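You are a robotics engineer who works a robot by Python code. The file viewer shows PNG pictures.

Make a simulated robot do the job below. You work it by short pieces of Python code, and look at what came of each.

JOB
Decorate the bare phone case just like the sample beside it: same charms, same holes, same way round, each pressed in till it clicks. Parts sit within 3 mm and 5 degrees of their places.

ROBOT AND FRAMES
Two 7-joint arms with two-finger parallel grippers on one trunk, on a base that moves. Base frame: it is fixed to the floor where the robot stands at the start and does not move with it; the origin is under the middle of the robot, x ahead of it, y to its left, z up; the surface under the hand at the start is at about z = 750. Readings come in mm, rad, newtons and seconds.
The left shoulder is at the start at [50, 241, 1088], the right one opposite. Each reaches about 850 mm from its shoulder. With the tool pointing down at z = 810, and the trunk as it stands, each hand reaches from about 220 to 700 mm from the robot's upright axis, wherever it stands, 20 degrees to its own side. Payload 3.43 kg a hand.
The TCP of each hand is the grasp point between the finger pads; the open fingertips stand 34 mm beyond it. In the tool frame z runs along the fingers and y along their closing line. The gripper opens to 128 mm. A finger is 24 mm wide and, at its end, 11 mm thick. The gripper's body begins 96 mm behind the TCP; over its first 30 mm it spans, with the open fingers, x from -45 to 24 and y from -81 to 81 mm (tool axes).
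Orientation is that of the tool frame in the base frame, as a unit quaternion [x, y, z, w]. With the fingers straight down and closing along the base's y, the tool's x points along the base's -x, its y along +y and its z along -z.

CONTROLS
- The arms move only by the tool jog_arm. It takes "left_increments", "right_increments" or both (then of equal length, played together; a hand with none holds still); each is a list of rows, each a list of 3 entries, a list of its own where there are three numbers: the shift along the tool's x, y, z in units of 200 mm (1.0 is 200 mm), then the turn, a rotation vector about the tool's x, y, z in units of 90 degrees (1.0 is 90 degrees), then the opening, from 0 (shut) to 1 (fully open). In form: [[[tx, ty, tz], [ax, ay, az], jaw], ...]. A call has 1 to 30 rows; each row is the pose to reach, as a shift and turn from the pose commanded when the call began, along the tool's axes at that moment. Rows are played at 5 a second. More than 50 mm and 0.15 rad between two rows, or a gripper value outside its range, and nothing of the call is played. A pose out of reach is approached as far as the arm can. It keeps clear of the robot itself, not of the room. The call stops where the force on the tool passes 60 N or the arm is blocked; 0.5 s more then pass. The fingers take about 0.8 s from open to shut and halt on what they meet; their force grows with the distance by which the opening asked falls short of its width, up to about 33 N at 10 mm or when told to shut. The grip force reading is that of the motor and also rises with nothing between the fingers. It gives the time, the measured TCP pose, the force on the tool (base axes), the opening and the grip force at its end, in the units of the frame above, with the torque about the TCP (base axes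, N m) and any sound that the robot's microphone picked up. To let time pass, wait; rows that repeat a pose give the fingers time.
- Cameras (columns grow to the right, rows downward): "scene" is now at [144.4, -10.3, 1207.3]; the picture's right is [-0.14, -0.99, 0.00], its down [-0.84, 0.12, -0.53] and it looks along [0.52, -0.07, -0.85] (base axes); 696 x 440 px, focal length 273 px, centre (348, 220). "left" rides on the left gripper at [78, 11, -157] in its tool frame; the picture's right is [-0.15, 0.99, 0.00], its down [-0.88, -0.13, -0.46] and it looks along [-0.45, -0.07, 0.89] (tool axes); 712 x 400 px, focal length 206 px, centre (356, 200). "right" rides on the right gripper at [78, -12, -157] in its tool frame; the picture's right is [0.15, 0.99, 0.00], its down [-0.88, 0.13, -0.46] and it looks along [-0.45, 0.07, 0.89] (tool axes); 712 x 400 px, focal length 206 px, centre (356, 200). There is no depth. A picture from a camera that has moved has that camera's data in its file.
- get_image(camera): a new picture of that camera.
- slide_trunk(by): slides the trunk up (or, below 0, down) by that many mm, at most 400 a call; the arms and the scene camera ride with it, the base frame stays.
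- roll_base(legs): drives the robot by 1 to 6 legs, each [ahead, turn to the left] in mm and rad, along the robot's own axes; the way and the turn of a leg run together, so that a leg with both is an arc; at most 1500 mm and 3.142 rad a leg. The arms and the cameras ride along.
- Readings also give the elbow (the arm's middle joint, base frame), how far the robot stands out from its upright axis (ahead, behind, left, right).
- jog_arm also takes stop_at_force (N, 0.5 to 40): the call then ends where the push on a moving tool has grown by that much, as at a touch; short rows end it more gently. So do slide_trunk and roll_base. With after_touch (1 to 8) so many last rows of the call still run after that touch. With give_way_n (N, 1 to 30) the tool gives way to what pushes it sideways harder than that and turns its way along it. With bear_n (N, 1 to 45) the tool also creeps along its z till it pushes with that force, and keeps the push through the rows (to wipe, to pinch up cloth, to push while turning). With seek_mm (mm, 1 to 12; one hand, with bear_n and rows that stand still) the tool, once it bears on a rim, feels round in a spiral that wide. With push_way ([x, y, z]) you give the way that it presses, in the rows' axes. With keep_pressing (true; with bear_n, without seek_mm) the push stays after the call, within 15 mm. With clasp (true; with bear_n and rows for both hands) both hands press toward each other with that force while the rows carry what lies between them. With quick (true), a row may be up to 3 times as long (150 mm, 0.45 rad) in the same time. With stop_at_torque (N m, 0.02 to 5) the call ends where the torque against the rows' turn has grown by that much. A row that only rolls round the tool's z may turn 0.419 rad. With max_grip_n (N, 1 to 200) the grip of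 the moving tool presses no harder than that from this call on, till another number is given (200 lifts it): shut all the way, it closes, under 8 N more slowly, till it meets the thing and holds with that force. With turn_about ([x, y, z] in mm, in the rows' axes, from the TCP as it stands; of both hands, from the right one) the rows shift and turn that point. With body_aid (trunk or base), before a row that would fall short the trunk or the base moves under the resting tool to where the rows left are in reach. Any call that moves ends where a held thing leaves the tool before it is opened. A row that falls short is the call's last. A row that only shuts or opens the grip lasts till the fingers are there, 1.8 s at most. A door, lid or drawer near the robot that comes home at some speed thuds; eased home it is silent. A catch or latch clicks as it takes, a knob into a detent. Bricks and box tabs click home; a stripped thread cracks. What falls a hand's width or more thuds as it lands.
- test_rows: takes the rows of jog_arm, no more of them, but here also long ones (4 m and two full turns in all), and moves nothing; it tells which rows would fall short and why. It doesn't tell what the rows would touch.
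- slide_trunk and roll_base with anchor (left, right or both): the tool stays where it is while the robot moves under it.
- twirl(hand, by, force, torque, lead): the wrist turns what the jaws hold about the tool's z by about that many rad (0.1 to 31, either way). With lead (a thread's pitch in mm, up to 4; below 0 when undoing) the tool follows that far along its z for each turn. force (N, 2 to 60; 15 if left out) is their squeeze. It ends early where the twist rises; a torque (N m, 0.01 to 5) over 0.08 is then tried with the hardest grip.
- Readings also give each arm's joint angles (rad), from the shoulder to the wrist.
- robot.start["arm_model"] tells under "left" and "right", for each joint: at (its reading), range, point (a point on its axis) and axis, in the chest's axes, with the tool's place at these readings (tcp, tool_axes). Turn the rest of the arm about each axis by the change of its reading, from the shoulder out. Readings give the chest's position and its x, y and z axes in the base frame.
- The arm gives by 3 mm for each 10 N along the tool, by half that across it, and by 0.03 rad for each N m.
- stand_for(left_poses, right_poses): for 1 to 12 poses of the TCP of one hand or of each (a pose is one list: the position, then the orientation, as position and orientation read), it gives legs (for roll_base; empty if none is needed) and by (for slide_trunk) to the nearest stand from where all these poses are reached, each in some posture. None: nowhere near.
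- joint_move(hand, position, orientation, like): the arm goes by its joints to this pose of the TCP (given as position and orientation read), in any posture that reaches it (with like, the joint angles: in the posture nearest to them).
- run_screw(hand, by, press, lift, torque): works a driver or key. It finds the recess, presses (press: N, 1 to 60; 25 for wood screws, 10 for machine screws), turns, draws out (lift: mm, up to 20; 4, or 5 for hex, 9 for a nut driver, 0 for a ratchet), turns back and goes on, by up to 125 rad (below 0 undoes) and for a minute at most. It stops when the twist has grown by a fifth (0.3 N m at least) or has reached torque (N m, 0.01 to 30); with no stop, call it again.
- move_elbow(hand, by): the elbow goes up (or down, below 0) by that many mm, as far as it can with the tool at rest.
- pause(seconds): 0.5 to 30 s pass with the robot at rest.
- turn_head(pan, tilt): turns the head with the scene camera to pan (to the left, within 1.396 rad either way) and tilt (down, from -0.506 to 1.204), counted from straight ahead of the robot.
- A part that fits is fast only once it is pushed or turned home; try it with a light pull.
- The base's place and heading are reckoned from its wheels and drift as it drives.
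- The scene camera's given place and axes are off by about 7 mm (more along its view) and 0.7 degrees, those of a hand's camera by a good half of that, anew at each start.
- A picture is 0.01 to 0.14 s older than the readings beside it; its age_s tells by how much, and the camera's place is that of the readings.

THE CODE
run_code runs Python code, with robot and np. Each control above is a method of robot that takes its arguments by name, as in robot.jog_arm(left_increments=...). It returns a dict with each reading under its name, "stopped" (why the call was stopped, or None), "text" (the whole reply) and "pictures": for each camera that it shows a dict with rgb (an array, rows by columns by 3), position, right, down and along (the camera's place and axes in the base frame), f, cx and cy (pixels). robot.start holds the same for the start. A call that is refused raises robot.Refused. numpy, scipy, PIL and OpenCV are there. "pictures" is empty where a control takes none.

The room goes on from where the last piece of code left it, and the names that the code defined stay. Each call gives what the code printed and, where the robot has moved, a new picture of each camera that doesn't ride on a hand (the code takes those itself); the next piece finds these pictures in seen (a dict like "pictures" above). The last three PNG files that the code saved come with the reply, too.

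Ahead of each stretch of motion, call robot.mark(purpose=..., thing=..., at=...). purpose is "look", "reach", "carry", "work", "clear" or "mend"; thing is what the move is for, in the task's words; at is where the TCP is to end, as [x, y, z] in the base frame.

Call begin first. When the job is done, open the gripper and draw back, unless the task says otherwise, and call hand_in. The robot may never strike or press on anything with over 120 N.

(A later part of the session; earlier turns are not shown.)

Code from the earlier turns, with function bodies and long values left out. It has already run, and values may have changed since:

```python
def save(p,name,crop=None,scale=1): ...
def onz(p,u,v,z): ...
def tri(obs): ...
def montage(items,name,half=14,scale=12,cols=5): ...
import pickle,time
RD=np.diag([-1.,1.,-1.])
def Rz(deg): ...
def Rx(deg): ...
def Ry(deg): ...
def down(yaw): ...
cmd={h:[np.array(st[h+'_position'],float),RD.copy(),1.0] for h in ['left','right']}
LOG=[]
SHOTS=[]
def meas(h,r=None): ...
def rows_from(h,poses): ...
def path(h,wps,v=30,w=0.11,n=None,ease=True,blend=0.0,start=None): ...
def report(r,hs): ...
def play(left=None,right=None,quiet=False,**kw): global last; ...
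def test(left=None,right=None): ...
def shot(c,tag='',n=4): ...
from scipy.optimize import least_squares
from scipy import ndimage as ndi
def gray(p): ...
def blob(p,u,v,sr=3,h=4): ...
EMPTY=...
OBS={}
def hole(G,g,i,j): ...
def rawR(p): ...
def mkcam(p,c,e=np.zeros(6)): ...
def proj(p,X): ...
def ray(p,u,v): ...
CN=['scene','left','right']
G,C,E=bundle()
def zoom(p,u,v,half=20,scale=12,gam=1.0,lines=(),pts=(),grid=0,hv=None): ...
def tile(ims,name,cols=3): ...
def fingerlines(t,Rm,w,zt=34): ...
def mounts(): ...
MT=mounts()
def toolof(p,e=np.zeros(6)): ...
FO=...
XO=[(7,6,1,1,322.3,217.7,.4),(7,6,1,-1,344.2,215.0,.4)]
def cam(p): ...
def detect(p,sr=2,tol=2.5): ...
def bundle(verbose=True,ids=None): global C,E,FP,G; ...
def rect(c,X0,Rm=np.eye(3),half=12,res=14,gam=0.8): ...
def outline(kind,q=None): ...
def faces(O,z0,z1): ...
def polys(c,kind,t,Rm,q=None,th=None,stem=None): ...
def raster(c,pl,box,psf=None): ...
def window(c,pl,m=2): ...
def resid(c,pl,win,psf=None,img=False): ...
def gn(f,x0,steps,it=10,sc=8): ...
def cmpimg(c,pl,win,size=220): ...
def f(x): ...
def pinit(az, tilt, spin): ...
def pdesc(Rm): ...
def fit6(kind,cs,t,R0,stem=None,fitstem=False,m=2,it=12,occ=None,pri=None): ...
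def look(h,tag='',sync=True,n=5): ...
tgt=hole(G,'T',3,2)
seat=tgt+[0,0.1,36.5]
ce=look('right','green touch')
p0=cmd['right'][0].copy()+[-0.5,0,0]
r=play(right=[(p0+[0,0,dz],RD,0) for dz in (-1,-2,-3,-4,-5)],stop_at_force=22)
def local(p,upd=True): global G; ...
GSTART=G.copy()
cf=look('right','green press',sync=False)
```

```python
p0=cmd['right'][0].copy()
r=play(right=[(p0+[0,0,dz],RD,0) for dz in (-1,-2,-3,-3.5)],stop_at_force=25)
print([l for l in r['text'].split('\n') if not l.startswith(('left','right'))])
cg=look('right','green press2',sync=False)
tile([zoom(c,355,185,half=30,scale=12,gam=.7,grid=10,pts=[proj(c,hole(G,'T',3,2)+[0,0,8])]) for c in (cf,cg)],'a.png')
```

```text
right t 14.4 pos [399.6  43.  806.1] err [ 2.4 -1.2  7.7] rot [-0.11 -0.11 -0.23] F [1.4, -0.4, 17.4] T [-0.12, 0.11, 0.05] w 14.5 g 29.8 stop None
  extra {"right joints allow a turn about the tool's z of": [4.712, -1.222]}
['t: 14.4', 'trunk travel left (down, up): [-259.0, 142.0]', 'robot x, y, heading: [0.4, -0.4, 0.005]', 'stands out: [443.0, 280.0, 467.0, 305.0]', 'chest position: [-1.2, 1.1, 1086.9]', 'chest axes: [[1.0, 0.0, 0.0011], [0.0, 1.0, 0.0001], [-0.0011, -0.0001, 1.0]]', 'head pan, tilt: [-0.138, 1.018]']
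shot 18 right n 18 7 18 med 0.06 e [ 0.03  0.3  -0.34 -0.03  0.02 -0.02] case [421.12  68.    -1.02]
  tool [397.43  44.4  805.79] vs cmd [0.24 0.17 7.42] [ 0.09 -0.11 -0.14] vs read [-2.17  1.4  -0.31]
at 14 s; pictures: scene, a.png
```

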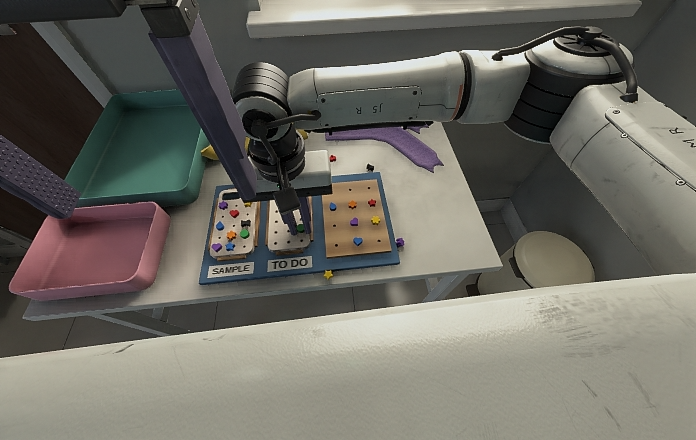

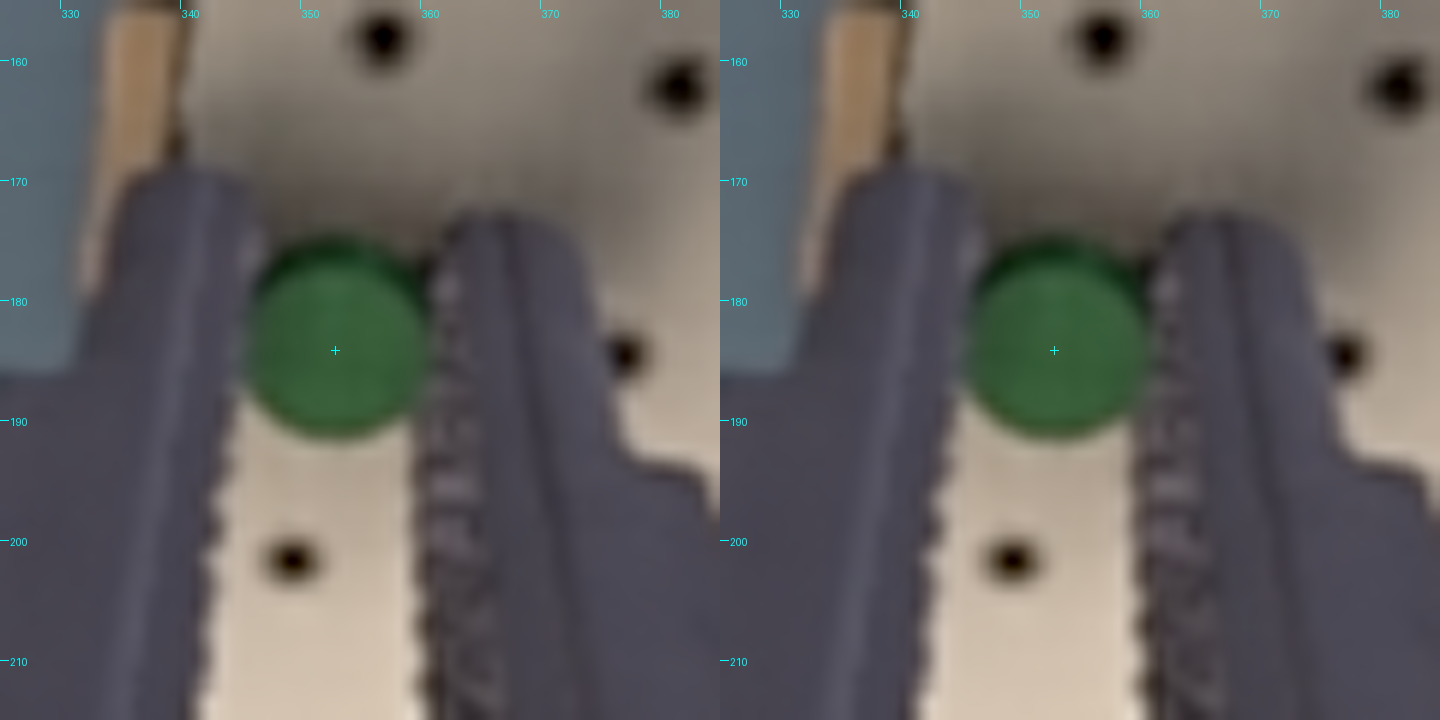

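```python
p0=cmd['right'][0].copy(); z0=cg['tool'][0][2]
r=play(right=[(np.r_[p0[:2],z0+dz],RD,0) for dz in (-3,0,1.5,2.5,2.5,2.5)])
print([l for l in r['text'].split('\n') if not l.startswith(('left','right'))])
ch=look('right','green pull',sync=False)
```

```text
right t 15.9 pos [398.5  43.2 809.2] err [ 1.3 -1.   0.9] rot [-0.11  0.11 -0.23] F [-0.5, -0.9, 0.1] T [0.02, 0.04, -0.01] w 14.5 g 29.5 stop None
  extra {'left_mean force': [-0.12, -0.03, -0.22], 'right_mean force': [-0.01, 0.07, 0.3], "right joints allow a turn about the tool's z of": [4.712, -1.222]}
['t: 15.9', 'trunk travel left (down, up): [-259.0, 142.0]', 'robot x, y, heading: [0.4, -0.4, 0.005]', 'stands out: [443.0, 280.0, 467.0, 305.0]', 'chest position: [-0.9, 0.7, 1087.2]', 'chest axes: [[1.0, 0.0, 0.0], [0.0, 1.0, 0.0], [0.0, 0.0, 1.0]]', 'head pan, tilt: [-0.138, 1.018]']
shot 19 right n 18 7 18 med 0.06 e [ 1.18  0.35 -1.75 -0.07  0.02 -0.02] case [420.52  67.58  -1.09]
  tool [396.84  43.83 808.4 ] vs cmd [-0.35 -0.4   0.11] [ 0.01  0.02 -0.14] vs read [-1.66  0.63 -0.8 ]
at 16 s; pictures: scene
```

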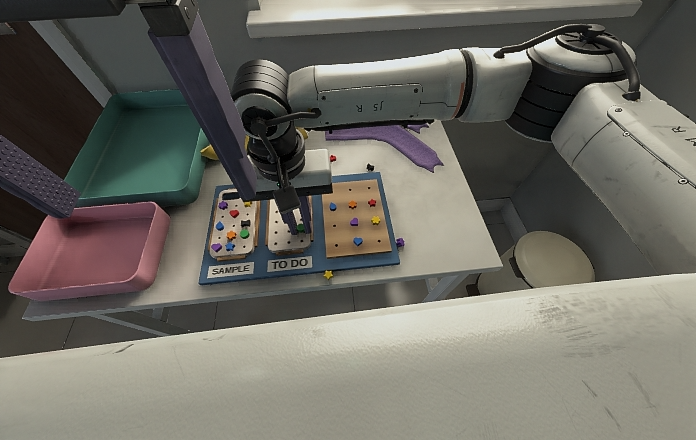

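```python
for k in OBS[18]:
    if k in OBS[19]: print(k,np.round(np.array(OBS[19][k])-OBS[18][k],2))
tile([zoom(c,375,195,half=60,scale=6,gam=.7,grid=10) for c in (cg,ch)],'a.png')
```

```text
('T', 1, 2) [ 0.21 -1.18]
('T', 2, 0) [-0.17 -0.95]
('T', 2, 2) [ 0.28 -1.03]
('T', 3, 0) [-0.34 -0.77]
('T', 4, 0) [-0.34 -0.73]
('T', 4, 1) [-0.11 -0.76]
('T', 4, 2) [ 0.18 -0.82]
('S', 0, 1) [-0.61 -0.73]
('S', 1, 0) [-0.82 -0.68]
('S', 1, 2) [-0.25 -0.67]
('S', 2, 1) [-0.72 -0.57]
('S', 3, 0) [-1.1  -0.51]
('S', 4, 2) [-0.77 -0.13]
('B', 0, 0) [ 1.16 -0.78]
('B', 0, 1) [ 1.48 -0.85]
('B', 0, 2) [ 2.04 -0.7 ]
('B', 3, 0) [1.45 0.39]
('B', 3, 2) [3.14 0.63]
at 16 s; pictures: a.png
```

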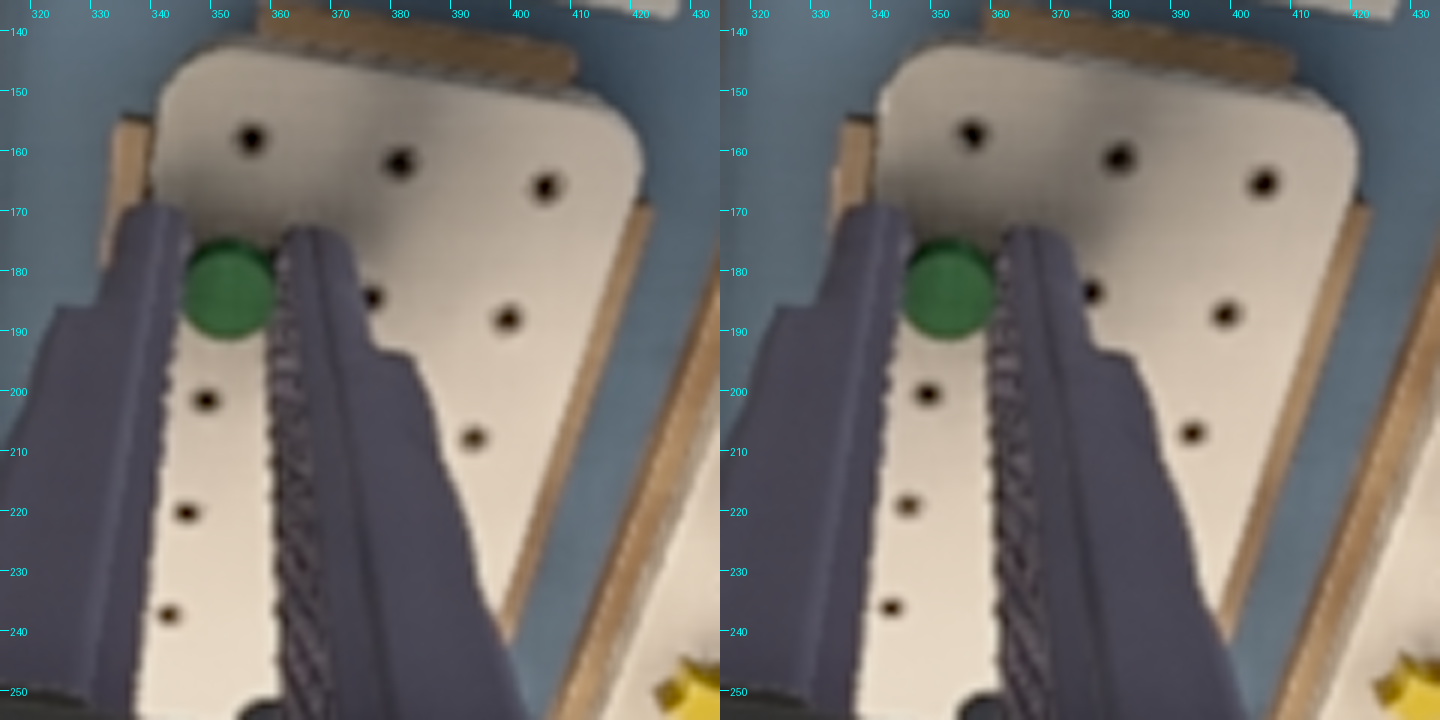

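```python
p0=cmd['right'][0].copy()
robot.mark(purpose='work',thing='green round charm',at=seat.tolist())
r=play(right=[(np.r_[p0[:2],z0+dz],RD,0) for dz in (5,8,8,5,3,1.5,0.5)],stop_at_force=5)
if not r['stopped']:
    r=play(right=[(np.r_[p0[:2],z0+dz],RD,0) for dz in (-2,-5,-8,-10,-12,-13,-13,-13)])
    print([l for l in r['text'].split('\n') if not l.startswith(('left','right'))])
ci=look('right','green press3',sync=False)
tile([zoom(c,355,185,half=30,scale=12,gam=.7,grid=10,pts=[proj(c,hole(G,'T',3,2)+[0,0,8])]) for c in (cg,ci)],'a.png')
```

```text
right t 17.5 pos [398.1  42.3 806.3] err [ 0.9 -1.9  0. ] rot [-0.11  0.   -0.23] F [-0.5, -0.7, 1.0] T [0.01, 0.02, 0.02] w 14.5 g 30.2 stop None
  extra {"right joints allow a turn about the tool's z of": [4.712, -1.222]}
right t 19.2 pos [397.3  43.4 806.2] err [ 0.1 -0.8 13.4] rot [-0.11  0.   -0.23] F [-2.3, -5.3, 27.8] T [-0.13, 0.17, -0.01] w 14.5 g 30.5 stop None
  extra {'left_mean force': [-0.03, 0.14, 0.12], 'right_mean force': [-2.51, -4.47, 28.36], "right joints allow a turn about the tool's z of": [4.712, -1.222]}
['t: 19.2', 'trunk travel left (down, up): [-259.0, 142.0]', 'robot x, y, heading: [0.4, -0.4, 0.005]', 'stands out: [443.0, 280.0, 467.0, 305.0]', 'chest position: [-1.1, 0.9, 1088.0]', 'chest axes: [[1.0, 0.0, 0.0021], [0.0, 1.0, 0.0006], [-0.0021, -0.0006, 1.0]]', 'head pan, tilt: [-0.138, 1.018]']
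shot 20 right n 17 7 17 med 0.07 e [ 1.2   0.91 -0.58  0.06 -0.04 -0.02] case [420.6   67.49  -1.04]
  tool [396.9   43.83 805.79] vs cmd [-0.29 -0.4  13.  ] [ 0.05 -0.07 -0.11] vs read [-0.4   0.43 -0.41]
at 19 s; pictures: scene, a.png
```

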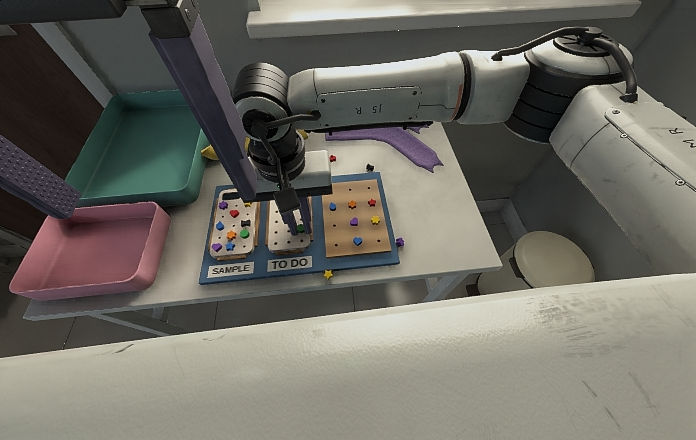

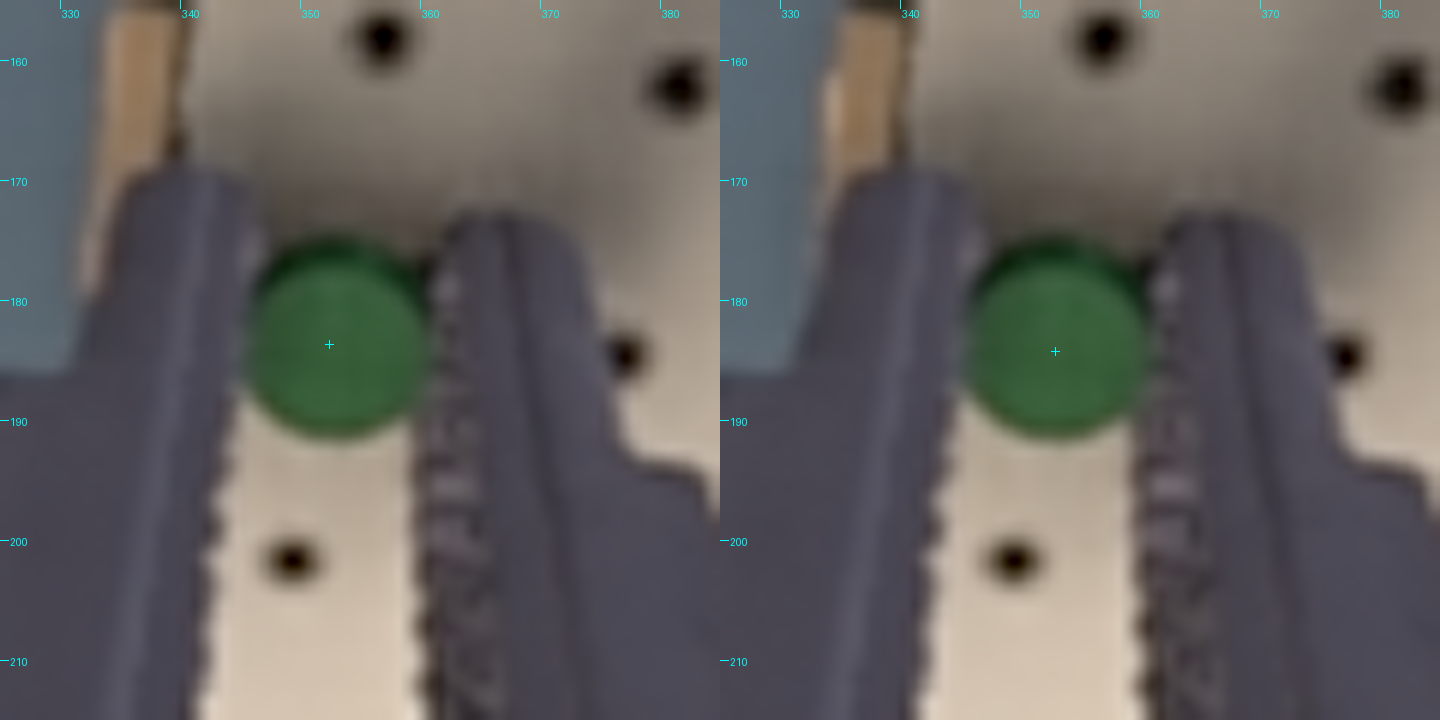

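```python
ims=[]
for sid,tid,h in [(0,2,'right'),(0,1,'left')]:
    for s in (-1,1):
        c=cam(SHOTS[sid]);p=SHOTS[tid];t,Rm=toolof(p,E[tid]);w=p['read'][h+'_gripper_width']
        if h=='left': c=cam(SHOTS[7])
        q=proj(c,t+Rm@[0,s*(w/2+4),32])
        ims.append(zoom(c,*q,half=20,scale=9,gam=.6,grid=5,lines=[proj(c,l) for l in fingerlines(t,Rm,w)]))
for sid,h in [(2,'right'),(8,'left'),(9,'right'),(20,'right')]:
    for s in (-1,1):
        p=SHOTS[sid];c=cam(p);t,Rm=toolof(p,E[sid]);w=p['read'][h+'_gripper_width']
        q=proj(c,t+Rm@[0,s*(w/2+4),32])
        ims.append(zoom(c,*q,half=20,scale=9,gam=.6,grid=5,lines=[proj(c,l) for l in fingerlines(t,Rm,w)]))
tile(ims,'a.png',4)
for c_,r_ in LOG[-7:]:
    F=np.array(r_['right_contact_force']);T=np.array(r_['right_torque'])
    if F[2]>5: print(F,T,'contact at',round(1000*(-.036*F[0]-T[1])/F[2],1),round(1000*(T[0]-.036*F[1])/F[2],1))
```

```text
[-1.7  0.7  9.8] [-0.04  0.05 -0.04] contact at 1.1 -6.7
[ 1.4 -0.4 17.4] [-0.12  0.11  0.05] contact at -9.2 -6.1
[-2.3 -5.3 27.8] [-0.13  0.17 -0.01] contact at -3.1 2.2
at 19 s; pictures: a.png
```

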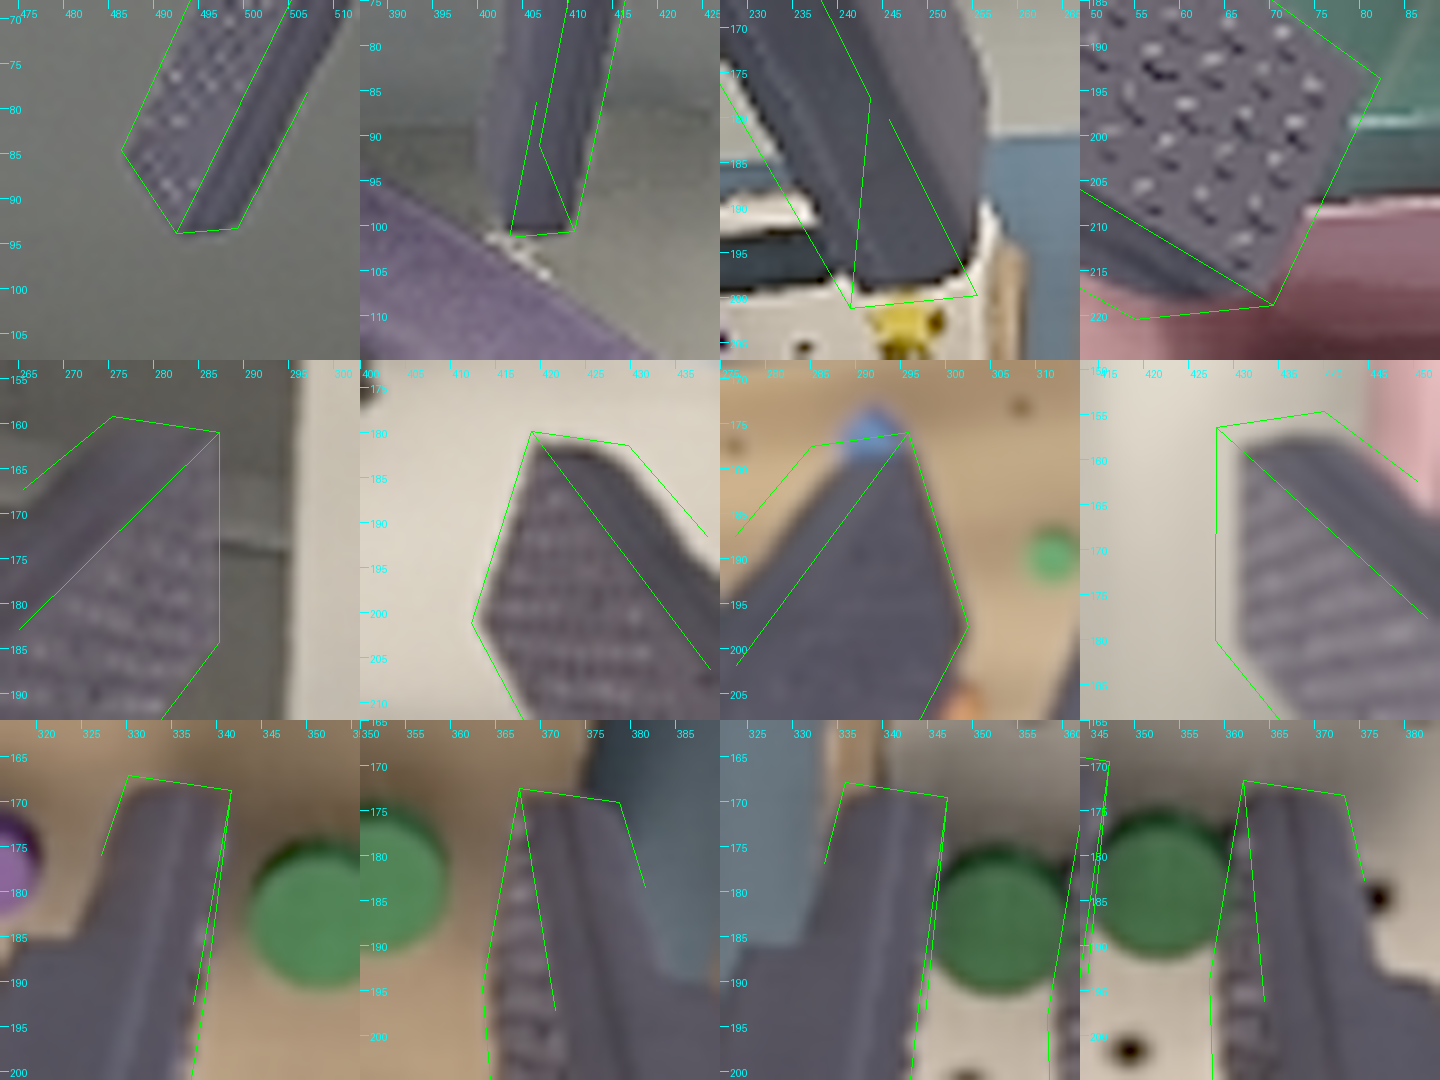

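```python
p0=cmd['right'][0].copy()+[0,-.3,0]
robot.mark(purpose='mend',thing='green round charm',at=[*p0[:2],z0+2.7])
r=play(right=[(np.r_[p0[:2],z0+dz],RD,j/128) for dz,j in ((-6,0),(-1,0),(-0.5,0),(-0.5,20),(-0.5,20),(1.5,20),(2.8,20),(2.8,20))])
cj=look('right','green regrip',sync=False)
tile([zoom(c,355,185,half=30,scale=12,gam=.7,grid=10,pts=[proj(c,hole(G,'T',3,2)+[0,0,8])]) for c in (ci,cj)],'a.png')
```

```text
right t 21.3 pos [397.4  41.6 808.6] err [ 0.2 -2.3  0. ] rot [-0.11  0.11 -0.23] F [-0.5, 0.2, 0.3] T [0.0, -0.03, 0.0] w 19.3 g 0.0 stop None
  extra {"right joints allow a turn about the tool's z of": [4.712, -1.222]}
shot 21 right n 18 7 18 med 0.08 e [-0.85 -0.52 -0.23 -0.12 -0.03  0.11] case [420.66  67.6   -1.06]
  tool [396.75  43.87 808.04] vs cmd [-0.43 -0.06 -0.55] [ 0.02  0.08 -0.15] vs read [-0.65  2.27 -0.56]
at 21 s; pictures: scene, a.png
```

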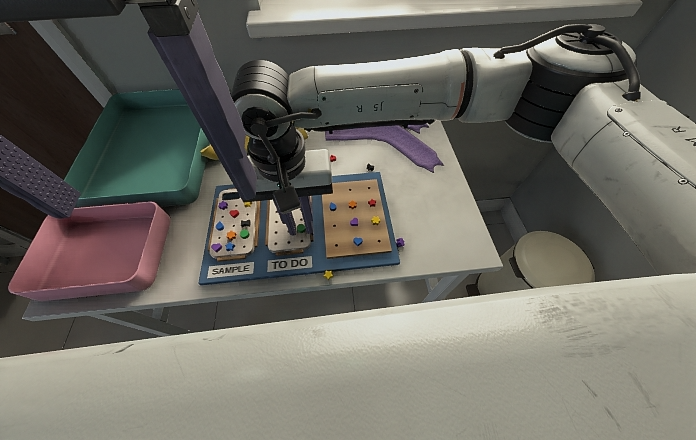

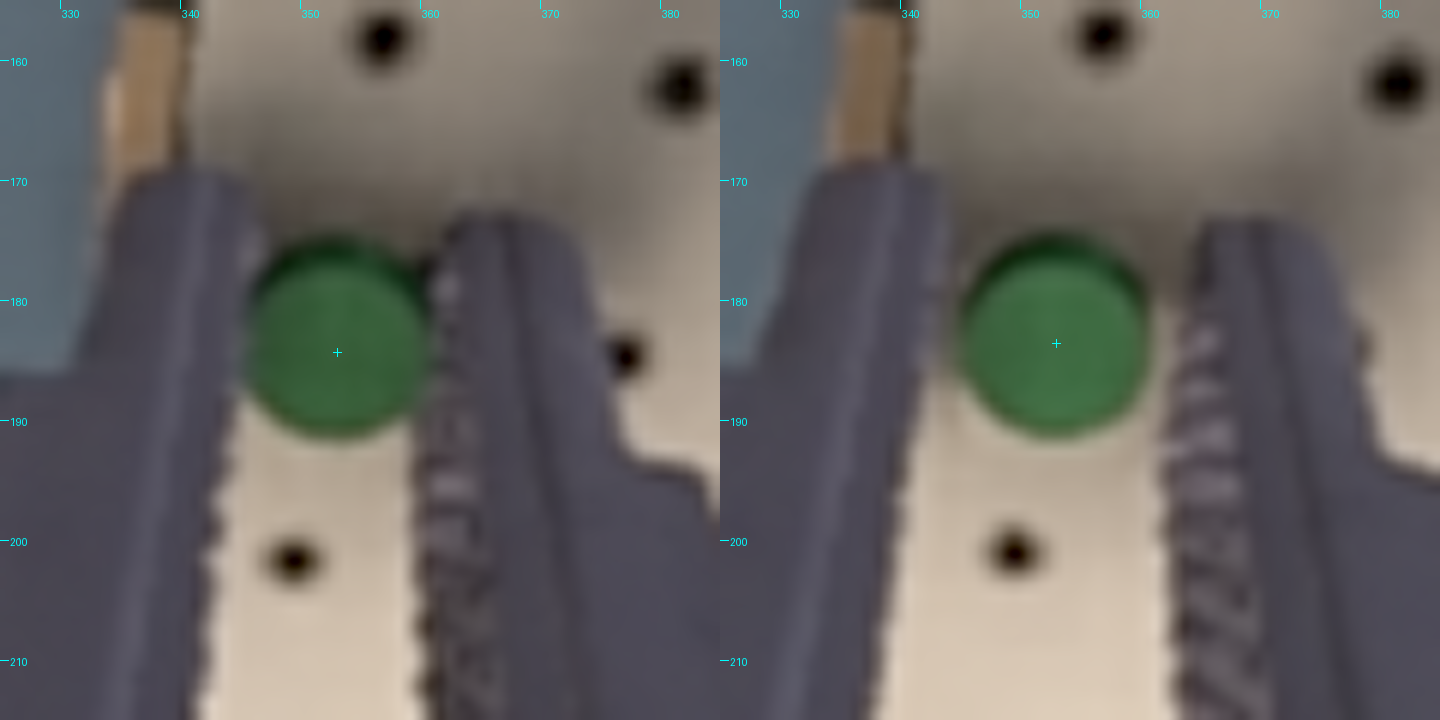

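```python
p0=cmd['right'][0].copy()+[0,0,.4]
robot.mark(purpose='work',thing='green round charm',at=p0.tolist())
r=play(right=[(p0+[0,0,dz],RD,j/128) for dz,j in ((0,10),(0,0),(0,0),(-1.5,0),(-3.5,0),(-5.5,0),(-7.5,0),(-7.5,0),(-7.5,0))])
print([l for l in r['text'].split('\n') if not l.startswith(('left','right'))])
ck=look('right','green press4',sync=False)
tile([zoom(c,355,185,half=30,scale=12,gam=.7,grid=10,pts=[proj(c,hole(G,'T',3,2)+[0,0,8])]) for c in (cj,ck)],'a.png')
```

```text
right t 23.7 pos [397.9  42.9 806. ] err [ 0.7 -1.   4.5] rot [ 0.    0.11 -0.11] F [-2.2, -0.9, 12.6] T [-0.01, 0.05, -0.01] w 14.5 g 29.3 stop None
  extra {'left_mean force': [-0.13, 0.07, -0.3], 'right_mean force': [-2.46, -0.38, 12.6], "right joints allow a turn about the tool's z of": [4.712, -1.222], 'heard': 'snap'}
['t: 23.7', 'trunk travel left (down, up): [-259.0, 142.0]', 'robot x, y, heading: [0.4, -0.4, 0.005]', 'stands out: [443.0, 280.0, 467.0, 305.0]', 'chest position: [-1.5, -0.7, 1088.6]', 'chest axes: [[1.0, 0.0, 0.001], [0.0, 1.0, 0.0001], [-0.001, -0.0001, 1.0]]', 'head pan, tilt: [-0.138, 1.018]', 'heard: snap']
shot 22 right n 18 7 18 med 0.08 e [ 0.08  0.09 -0.12 -0.06 -0.05  0.  ] case [421.11  67.49  -0.86]
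  tool [397.14  43.68 806.82] vs cmd [-0.05 -0.25  5.33] [ 0.22  0.05 -0.03] vs read [-0.76  0.78  0.82]
at 24 s; pictures: scene, a.png
```

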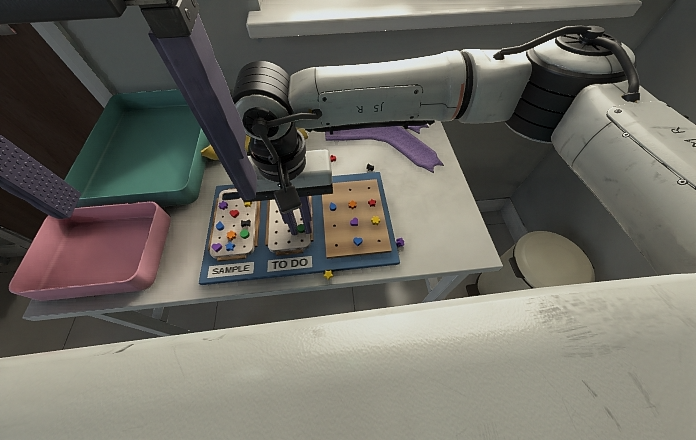

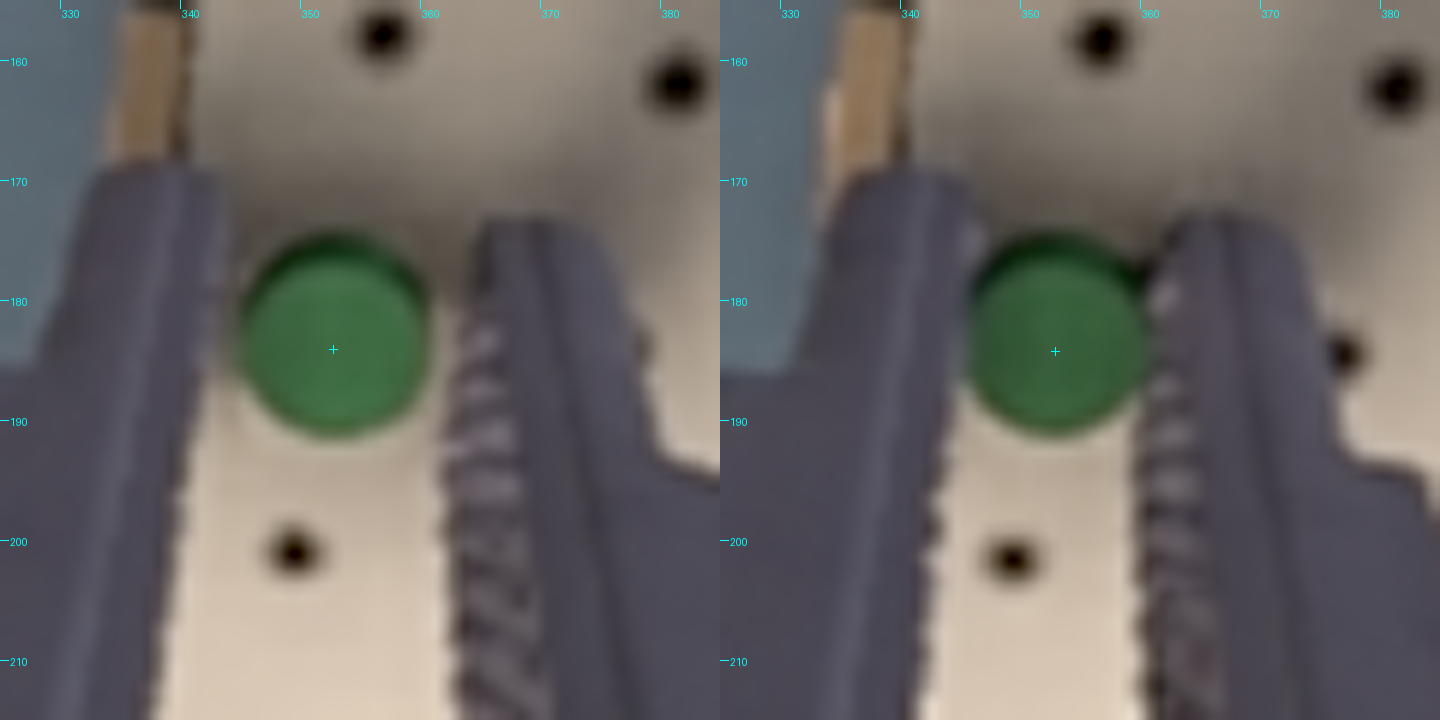

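```python
p0=cmd['right'][0].copy(); z1=ck['tool'][0][2]
r=play(right=[(np.r_[p0[:2],z1+dz],RD,0) for dz in (-2,0.5,2,2,2)])
cl=look('right','green pull2',sync=False)
for k in OBS[ck['id']]:
    if k in OBS[cl['id']]: print(k,np.round(np.array(OBS[cl['id']][k])-OBS[ck['id']][k],2))
```

```text
right t 24.8 pos [397.4  43.7 809.2] err [ 0.2 -0.2  0.4] rot [-0.11  0.11 -0.23] F [-1.3, 0.0, 0.2] T [-0.03, 0.02, 0.03] w 14.5 g 29.5 stop None
  extra {'left_mean force': [0.19, 0.6, -0.06], 'right_mean force': [-0.14, -0.18, -0.15], "right joints allow a turn about the tool's z of": [4.712, -1.396]}
shot 23 right n 18 7 17 med 0.1 e [-0.27  1.31 -0.69 -0.07  0.01 -0.01] case [421.79  67.77  -1.  ]
  tool [397.13  43.8  808.88] vs cmd [-0.06 -0.13  0.06] [ 0.02  0.08 -0.16] vs read [-0.27  0.1  -0.32]
('T', 2, 0) [-0.09 -0.11]
('T', 2, 2) [ 0.03 -0.04]
('T', 3, 0) [-0.05 -0.06]
('T', 4, 0) [-0.02 -0.03]
('T', 4, 1) [ 0.05 -0.03]
('T', 4, 2) [-0.03 -0.  ]
('S', 0, 1) [-0.4  -1.07]
('S', 1, 0) [-0.42 -1.1 ]
('S', 1, 2) [-0.26 -1.06]
('S', 2, 1) [-0.45 -0.93]
('S', 3, 0) [-0.72 -0.92]
('S', 4, 2) [-0.98 -0.59]
('B', 0, 0) [ 0.7  -1.04]
('B', 0, 1) [ 1.06 -1.06]
('B', 0, 2) [ 1.44 -1.04]
('B', 3, 0) [ 0.57 -0.34]
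('B', 3, 2) [2.02 0.24]
at 25 s; pictures: scene
```

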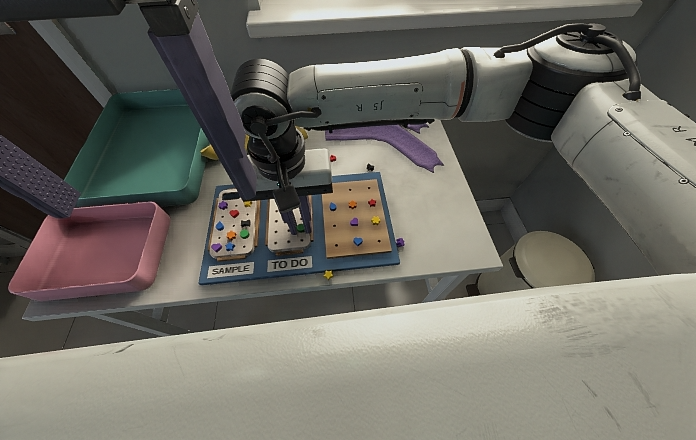

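```python
p0=cmd['right'][0].copy()
robot.mark(purpose='clear',thing='green round charm',at=[*p0[:2],z1+14])
r=play(right=[(np.r_[p0[:2],z1+dz],RD,j/128) for dz,j in ((-.3,0),(-.3,22),(-.3,22),(2,22),(8,22),(14,22))])
Rg=down(-67.9); g=hole(G,'B',1,1)+[.4,-.1,39.4]+Rg@[3,0,0]
robot.mark(purpose='reach',thing='orange flower charm',at=g.tolist())
r=play(right=path('right',[(cmd['right'][0]*.5+g*.5+[0,0,22],down(-36),24/128),(g+[0,0,13],Rg,25/128)],w=.12,blend=2))
ca=look('right','over orange'); cs_=look('scene','over orange')
tile([zoom(ca,356,160,half=178,hv=100,scale=4,gam=.8)],'a.png')
```

```text
right t 26.7 pos [398.3  41.5 820.5] err [ 1.1 -2.4 -0.3] rot [-0.11  0.   -0.23] F [-0.6, 0.0, 0.3] T [-0.01, 0.0, 0.03] w 21.6 g 0.1 stop None
  extra {"right joints allow a turn about the tool's z of": [4.712, -1.222]}
right t 30.0 pos [441.9 -58.4 817.5] err [ 0.9 -1.1 -0.4] rot [-0.16 -0.03  0.07] F [-0.4, -1.1, -0.2] T [0.01, 0.01, 0.0] w 24.6 g 0.2 stop None
  extra {"right joints allow a turn about the tool's z of": [3.665, -2.269]}
shot 24 right n 9 7 8 med 0.11 e [ 0.24  0.23 -0.58 -0.02  0.07 -0.1 ] case [421.78  67.77  -1.01]
  tool [441.1  -56.69 818.14] vs cmd [0.07 0.62 0.23] [-0.14 -0.13  0.05] vs read [-0.8   1.71  0.64]
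shot 25 scene n 24 14 24 med 0.04 e [-0.03 -0.05 -0.02  0.01 -0.   -0.  ] case [421.24  67.35  -1.02]
at 30 s; pictures: scene, a.png
```

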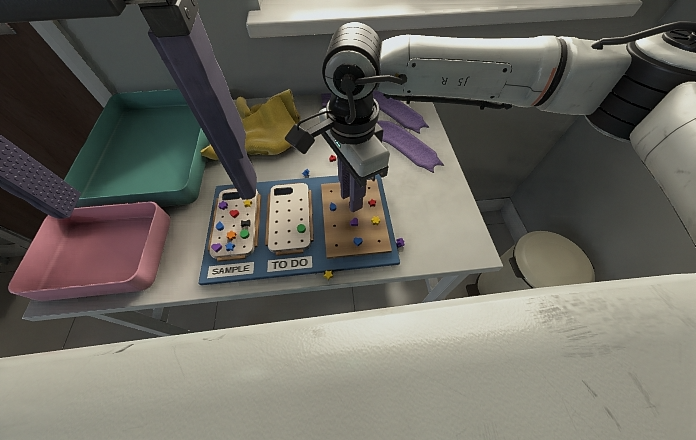

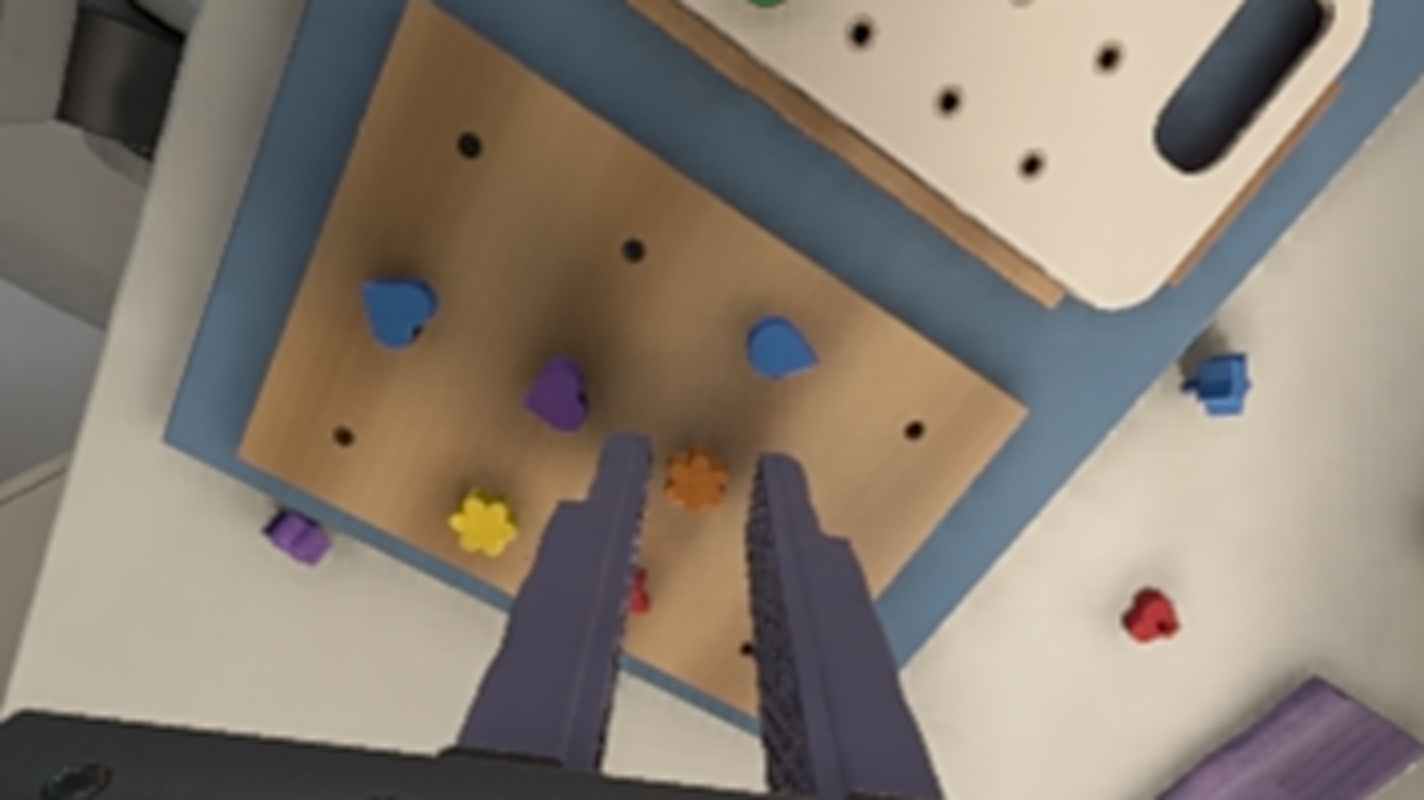

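```python
def blob(p,u,v,sr=3,rad=1.5):
    g=gray(p); H,W=g.shape; iu,iv=int(u),int(v); h=int(np.ceil(rad+1.6)); m=sr+h+1
    if not(m<iu<W-m and m<iv<H-m): return None
    if 'dog2' not in p: p['dog2']=ndi.gaussian_filter(g,1.3)-ndi.gaussian_filter(g,3.5)
    w=p['dog2'][iv-sr:iv+sr+1,iu-sr:iu+sr+1]
    k=np.unravel_index(w.argmin(),w.shape); iv+=k[0]-sr; iu+=k[1]-sr
    pa=g[iv-h:iv+h+1,iu-h:iu+h+1]; Y,X=np.mgrid[-h:h+1,-h:h+1]
    def f(q):
        x=X-q[0];y=Y-q[1]
        return (q[2]+q[7]*X+q[8]*Y-q[3]*np.exp(-np.abs(q[4]*x*x+q[5]*y*y+q[6]*x*y)**max(1.3,.75*rad))-pa).ravel()
    s=least_squares(f,[0,0,np.median(pa),np.median(pa)-pa.min(),.8/rad**2,.8/rad**2,0,0,0],max_nfev=60)
    q=s.x; rms=np.sqrt(np.mean(s.fun**2))
    if q[3]<25 or rms>0.075*q[3] or abs(q[0])>1.5 or abs(q[1])>1.5 or min(q[4],q[5])<0.025 or q[2]<50: return None
    return iu+q[0]+.5,iv+q[1]+.5
def detect(p,sr=2,tol=2.5):
    c=cam(p);o={}
    for g in EMPTY:
        for ij in EMPTY[g]:
            X=hole(G,g,*ij); z=(X-c['position'])@c['along']
            if z<20: continue
            q=proj(c,X); b=blob(p,*q,sr,max(1.1,2.1*c['f']/z))
            if b and np.linalg.norm(q-b)<tol+1: o[(g,*ij)]=b
    if len(o)>3:
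        d=np.array([proj(c,hole(G,*k))-o[k] for k in o]);m=np.median(d,0)
        o={k:o[k] for k,x in zip(o,d) if np.linalg.norm(x-m)<tol*.5}
    if o: OBS[p['id']]=o
    return len(o)
EMPTY['T'].remove((3,2));EMPTY['B'].append((2,0))
print(detect(SHOTS[24],tol=4),detect(SHOTS[25]))
FO+=[(9,1,-1,341.0,169.1,.4),(9,1,1,368.0,173.1,.3),(20,1,-1,346.6,170.0,.4),(20,1,1,362.8,172.5,.4),(8,1,1,430.6,158.0,.4),(8,-1,1,430.5,180.6,.4),(8,-1,-1,301.8,198.2,.4),(8,1,-1,295.3,177.2,.8)]
XO+=[(0,2,1,-1,492.8,94.3,.3),(0,2,-1,-1,486.9,85.0,.3),(0,2,1,1,410.7,100.9,.3),(7,8,1,-1,241.6,199.4,.5),(7,8,1,1,69.5,217.5,.6),(7,8,-1,1,81.5,193.3,.6)]
TOUCH=[18,20]
from scipy.sparse import lil_matrix
def bundle(ids,verbose=1):
    global G,C,E,FP,MT,GSTART
    MT=mounts()
    ids=sorted(set(ids)|{f[0] for f in FO}|{f[0] for f in XO}|{f[1] for f in XO}|set(TOUCH))
    def un(x): return x[:16],{c:np.r_[x[16+6*i:22+6*i],0,0,0,0] for i,c in enumerate(CN)},x[34:37],{s:x[37+9*i:46+9*i] for i,s in enumerate(ids)}
    keys=sorted({k for s in ids for k in OBS.get(s,{})})
    def f(x,v=False):
        G,C,FP,E=un(x); r=[];cams={}
        HX={k:hole(G,*k) for k in keys}
        for s in ids:
            p=SHOTS[s]; c=cams[s]=mkcam(p,C[p['cam']],E[s][:6]); sg=.02 if s<15 else .6
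            r.append(E[s]/([.3,.3,.5,.04,.04,.04] if p['cam']=='scene' else [.7,.7,.7,.07,.07,.07]).__add__([sg]*3))
            if p['cam']!='scene': r.append((toolof(p,E[s][:6])[0]-p['read'][p['cam']+'_position'])/.8)
            if s not in OBS: continue
            X=np.array([HX[k] for k in OBS[s]]); m=np.array([k[0]=='T' for k in OBS[s]]); d=X[m,:2]-G[:2]
            X[m,:2]+=E[s][6:8]+np.radians(E[s][8])*np.c_[-d[:,1],d[:,0]]
            e=proj(c,X)-np.array(list(OBS[s].values()))
            if v: print(s,p['cam'],p['tag'],len(X),'rms',np.sqrt((e**2).mean()).round(3),E[s].round(2))
            r.append(e.ravel()/0.1)
        for s,s2,sx,sy,u,vv,sg in [(a[0],)+a for a in FO]+XO:
            p=SHOTS[s2];t,Rt=toolof(p,E[s2][:6]);w=p['read'][p['cam']+'_gripper_width']
            e=proj(cams[s],t+Rt@[sx*(12+FP[0]),sy*(w/2+FP[1]),34+FP[2]])-[u,vv]; r.append(e/sg)
            if v>1: print('  f',s,sx,sy,e.round(2),end='')
        for s in TOUCH: r.append([(toolof(SHOTS[s],E[s][:6])[0][2]-34-FP[2]-G[2])/.6])
        for c in CN:
            k=1 if c=='scene' else .6
            r.append(C[c][:6]/[5*k,5*k,10*k,.6*k,.6*k,.6*k])
        r.append(FP/[.7,.7,.4]); r.append([(G[2]-G[6])/.3,(G[3]-G[7])/.3])
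        return np.concatenate(r)
    x0=np.r_[GSTART,np.concatenate([C[c][:6] for c in CN]),FP,np.concatenate([np.r_[E.get(s,np.zeros(6)),0,0,0] for s in ids])]
    s=least_squares(f,x0,loss='soft_l1',f_scale=2,max_nfev=20)
    f(s.x,verbose); sd=np.sqrt(np.diag(np.linalg.pinv(s.jac.T@s.jac)))
    GSTART,C,FP,E9=un(s.x); G=GSTART.copy(); G[[0,1,3]]+=E9[ids[-1]][6:]; E.update({k:v[:6] for k,v in E9.items()})
    print('\ncost',s.cost,'FP',FP.round(2));print(G.round(2));print(sd[:16].round(2))
    for i,c in enumerate(CN): print(c,C[c][:6].round(2),sd[16+6*i:22+6*i].round(2))
    print('tip eff',[round(toolof(SHOTS[s],E[s])[0][2]-G[2],2) for s in TOUCH],{h:MT[h][0].round(2) for h in MT})
t0=time.time();bundle([0,1,2,3,6,7,8,9,11,12,13,18,19,20,21,22,24,25],2);print(time.time()-t0)
```

```text
12 25
0 scene start 26 rms 0.056 [ 0.05  0.04  0.02 -0.01  0.    0.01 -0.   -0.   -0.  ]
1 left start 15 rms 0.041 [ 0.25 -0.25  0.04 -0.03 -0.04 -0.02 -0.    0.    0.  ]
2 right start 25 rms 0.115 [-0.52  0.5   0.59  0.05 -0.02  0.01  0.   -0.   -0.  ]
3 right in1 26 rms 0.089 [-1.    0.08  0.45  0.03  0.05 -0.    0.    0.    0.  ]
6 right hover green avg 22 rms 0.064 [-0.07 -0.18  0.16  0.04 -0.01 -0.01  0.    0.    0.01]
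7 scene hover green avg 25 rms 0.054 [-0.06 -0.01  0.01  0.   -0.   -0.   -0.    0.   -0.  ]
8 left hover green avg 23 rms 0.049 [ 0.52 -0.31  0.29 -0.02 -0.01 -0.01 -0.    0.   -0.  ]
9 right at green 21 rms 0.053 [-0.68 -0.67  0.34 -0.08 -0.02  0.04  0.   -0.   -0.01]
11 right green gripped 21 rms 0.06 [ 0.39  0.05 -0.5  -0.02  0.01  0.01 -0.   -0.   -0.01]
12 right green lifted 21 rms 0.068 [ 0.93  0.84 -0.6   0.06  0.01 -0.04 -0.    0.    0.01]
13 right green over hole 16 rms 0.061 [-0.32  0.91  0.36 -0.03  0.04  0.05 -0.   -0.   -0.  ]
18 right green press2 18 rms 0.06 [-0.22 -0.22  0.07  0.01  0.04 -0.02  0.32  0.36  0.04]
19 right green pull 18 rms 0.052 [ 0.96 -0.14 -1.33 -0.03  0.04 -0.03 -0.28 -0.06 -0.03]
20 right green press3 17 rms 0.08 [ 0.9   0.42 -0.2   0.1  -0.04 -0.03 -0.2  -0.15  0.02]
21 right green regrip 18 rms 0.07 [-1.16 -1.1   0.13 -0.08 -0.03  0.1  -0.14 -0.06 -0.  ]
22 right green press4 18 rms 0.064 [-0.2  -0.41  0.27 -0.02 -0.04 -0.    0.31 -0.14  0.2 ]
24 right over orange 12 rms 0.06 [-0.01 -0.1  -0.69  0.02  0.01 -0.04  0.48 -0.34  0.08]
25 scene over orange 25 rms 0.042 [-0.   -0.04 -0.    0.01  0.   -0.01  0.4  -0.33  0.04]
  f 2 1 -1 [-0.27 -0.08]  f 2 -1 -1 [-0.38 -0.46]  f 2 1 1 [-0.32 -0.35]  f 2 -1 1 [-0.23  0.05]  f 3 1 -1 [-0.2  -0.09]  f 3 -1 -1 [-0.1   0.12]  f 3 1 1 [ 0.04 -0.04]  f 3 -1 1 [-0.28  0.32]  f 6 1 -1 [0.2  0.07]  f 6 1 1 [-0.01  0.31]  f 9 1 -1 [0.02 0.14]  f 9 1 1 [0.12 0.06]  f 20 1 -1 [-0.02  0.05]  f 20 1 1 [-0.15 -0.13]  f 8 1 1 [-0.34 -0.13]  f 8 -1 1 [-0.53  0.04]  f 8 -1 -1 [ 0.71 -0.05]  f 8 1 -1 [0.81 0.22]  f 7 1 1 [-0.62 -0.01]  f 7 1 -1 [-0.14  0.28]  f 0 1 -1 [-0.1  -0.28]  f 0 -1 -1 [-0.07  0.15]  f 0 1 1 [-0.6 -0. ]  f 7 1 -1 [0.48 0.5 ]  f 7 1 1 [-0.54  0.01]  f 7 -1 1 [-0.88  0.03]
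cost 195.07086689077664 FP [-0.49  0.61  0.01]
[421.15  66.43 771.39  -0.97 422.53 171.49 771.39  -0.95 420.86 -60.08 767.03  -0.93  23.46  23.95  41.95  39.98]
[0.26 0.21 0.55 0.08 0.34 0.3  0.56 0.08 0.25 0.2  0.55 0.08 0.03 0.03 0.06 0.06]
scene [  4.29   0.74 -19.09  -0.21  -0.46  -0.46] [0.65 0.61 0.74 0.06 0.07 0.07]
left [-4.86  1.47  2.84 -0.72 -0.48  0.26] [0.57 0.5  0.71 0.09 0.1  0.09]
right [ 1.03 -0.01  0.87 -0.05  0.39 -0.15] [0.19 0.25 0.51 0.03 0.05 0.07]
tip eff [np.float64(34.45), np.float64(34.44)] {'left': array([  77.42,   10.99, -156.01]), 'right': array([  77.33,  -10.8 , -156.89])}
3.3287127017974854
at 30 s; pictures: none, as the robot has not moved
```

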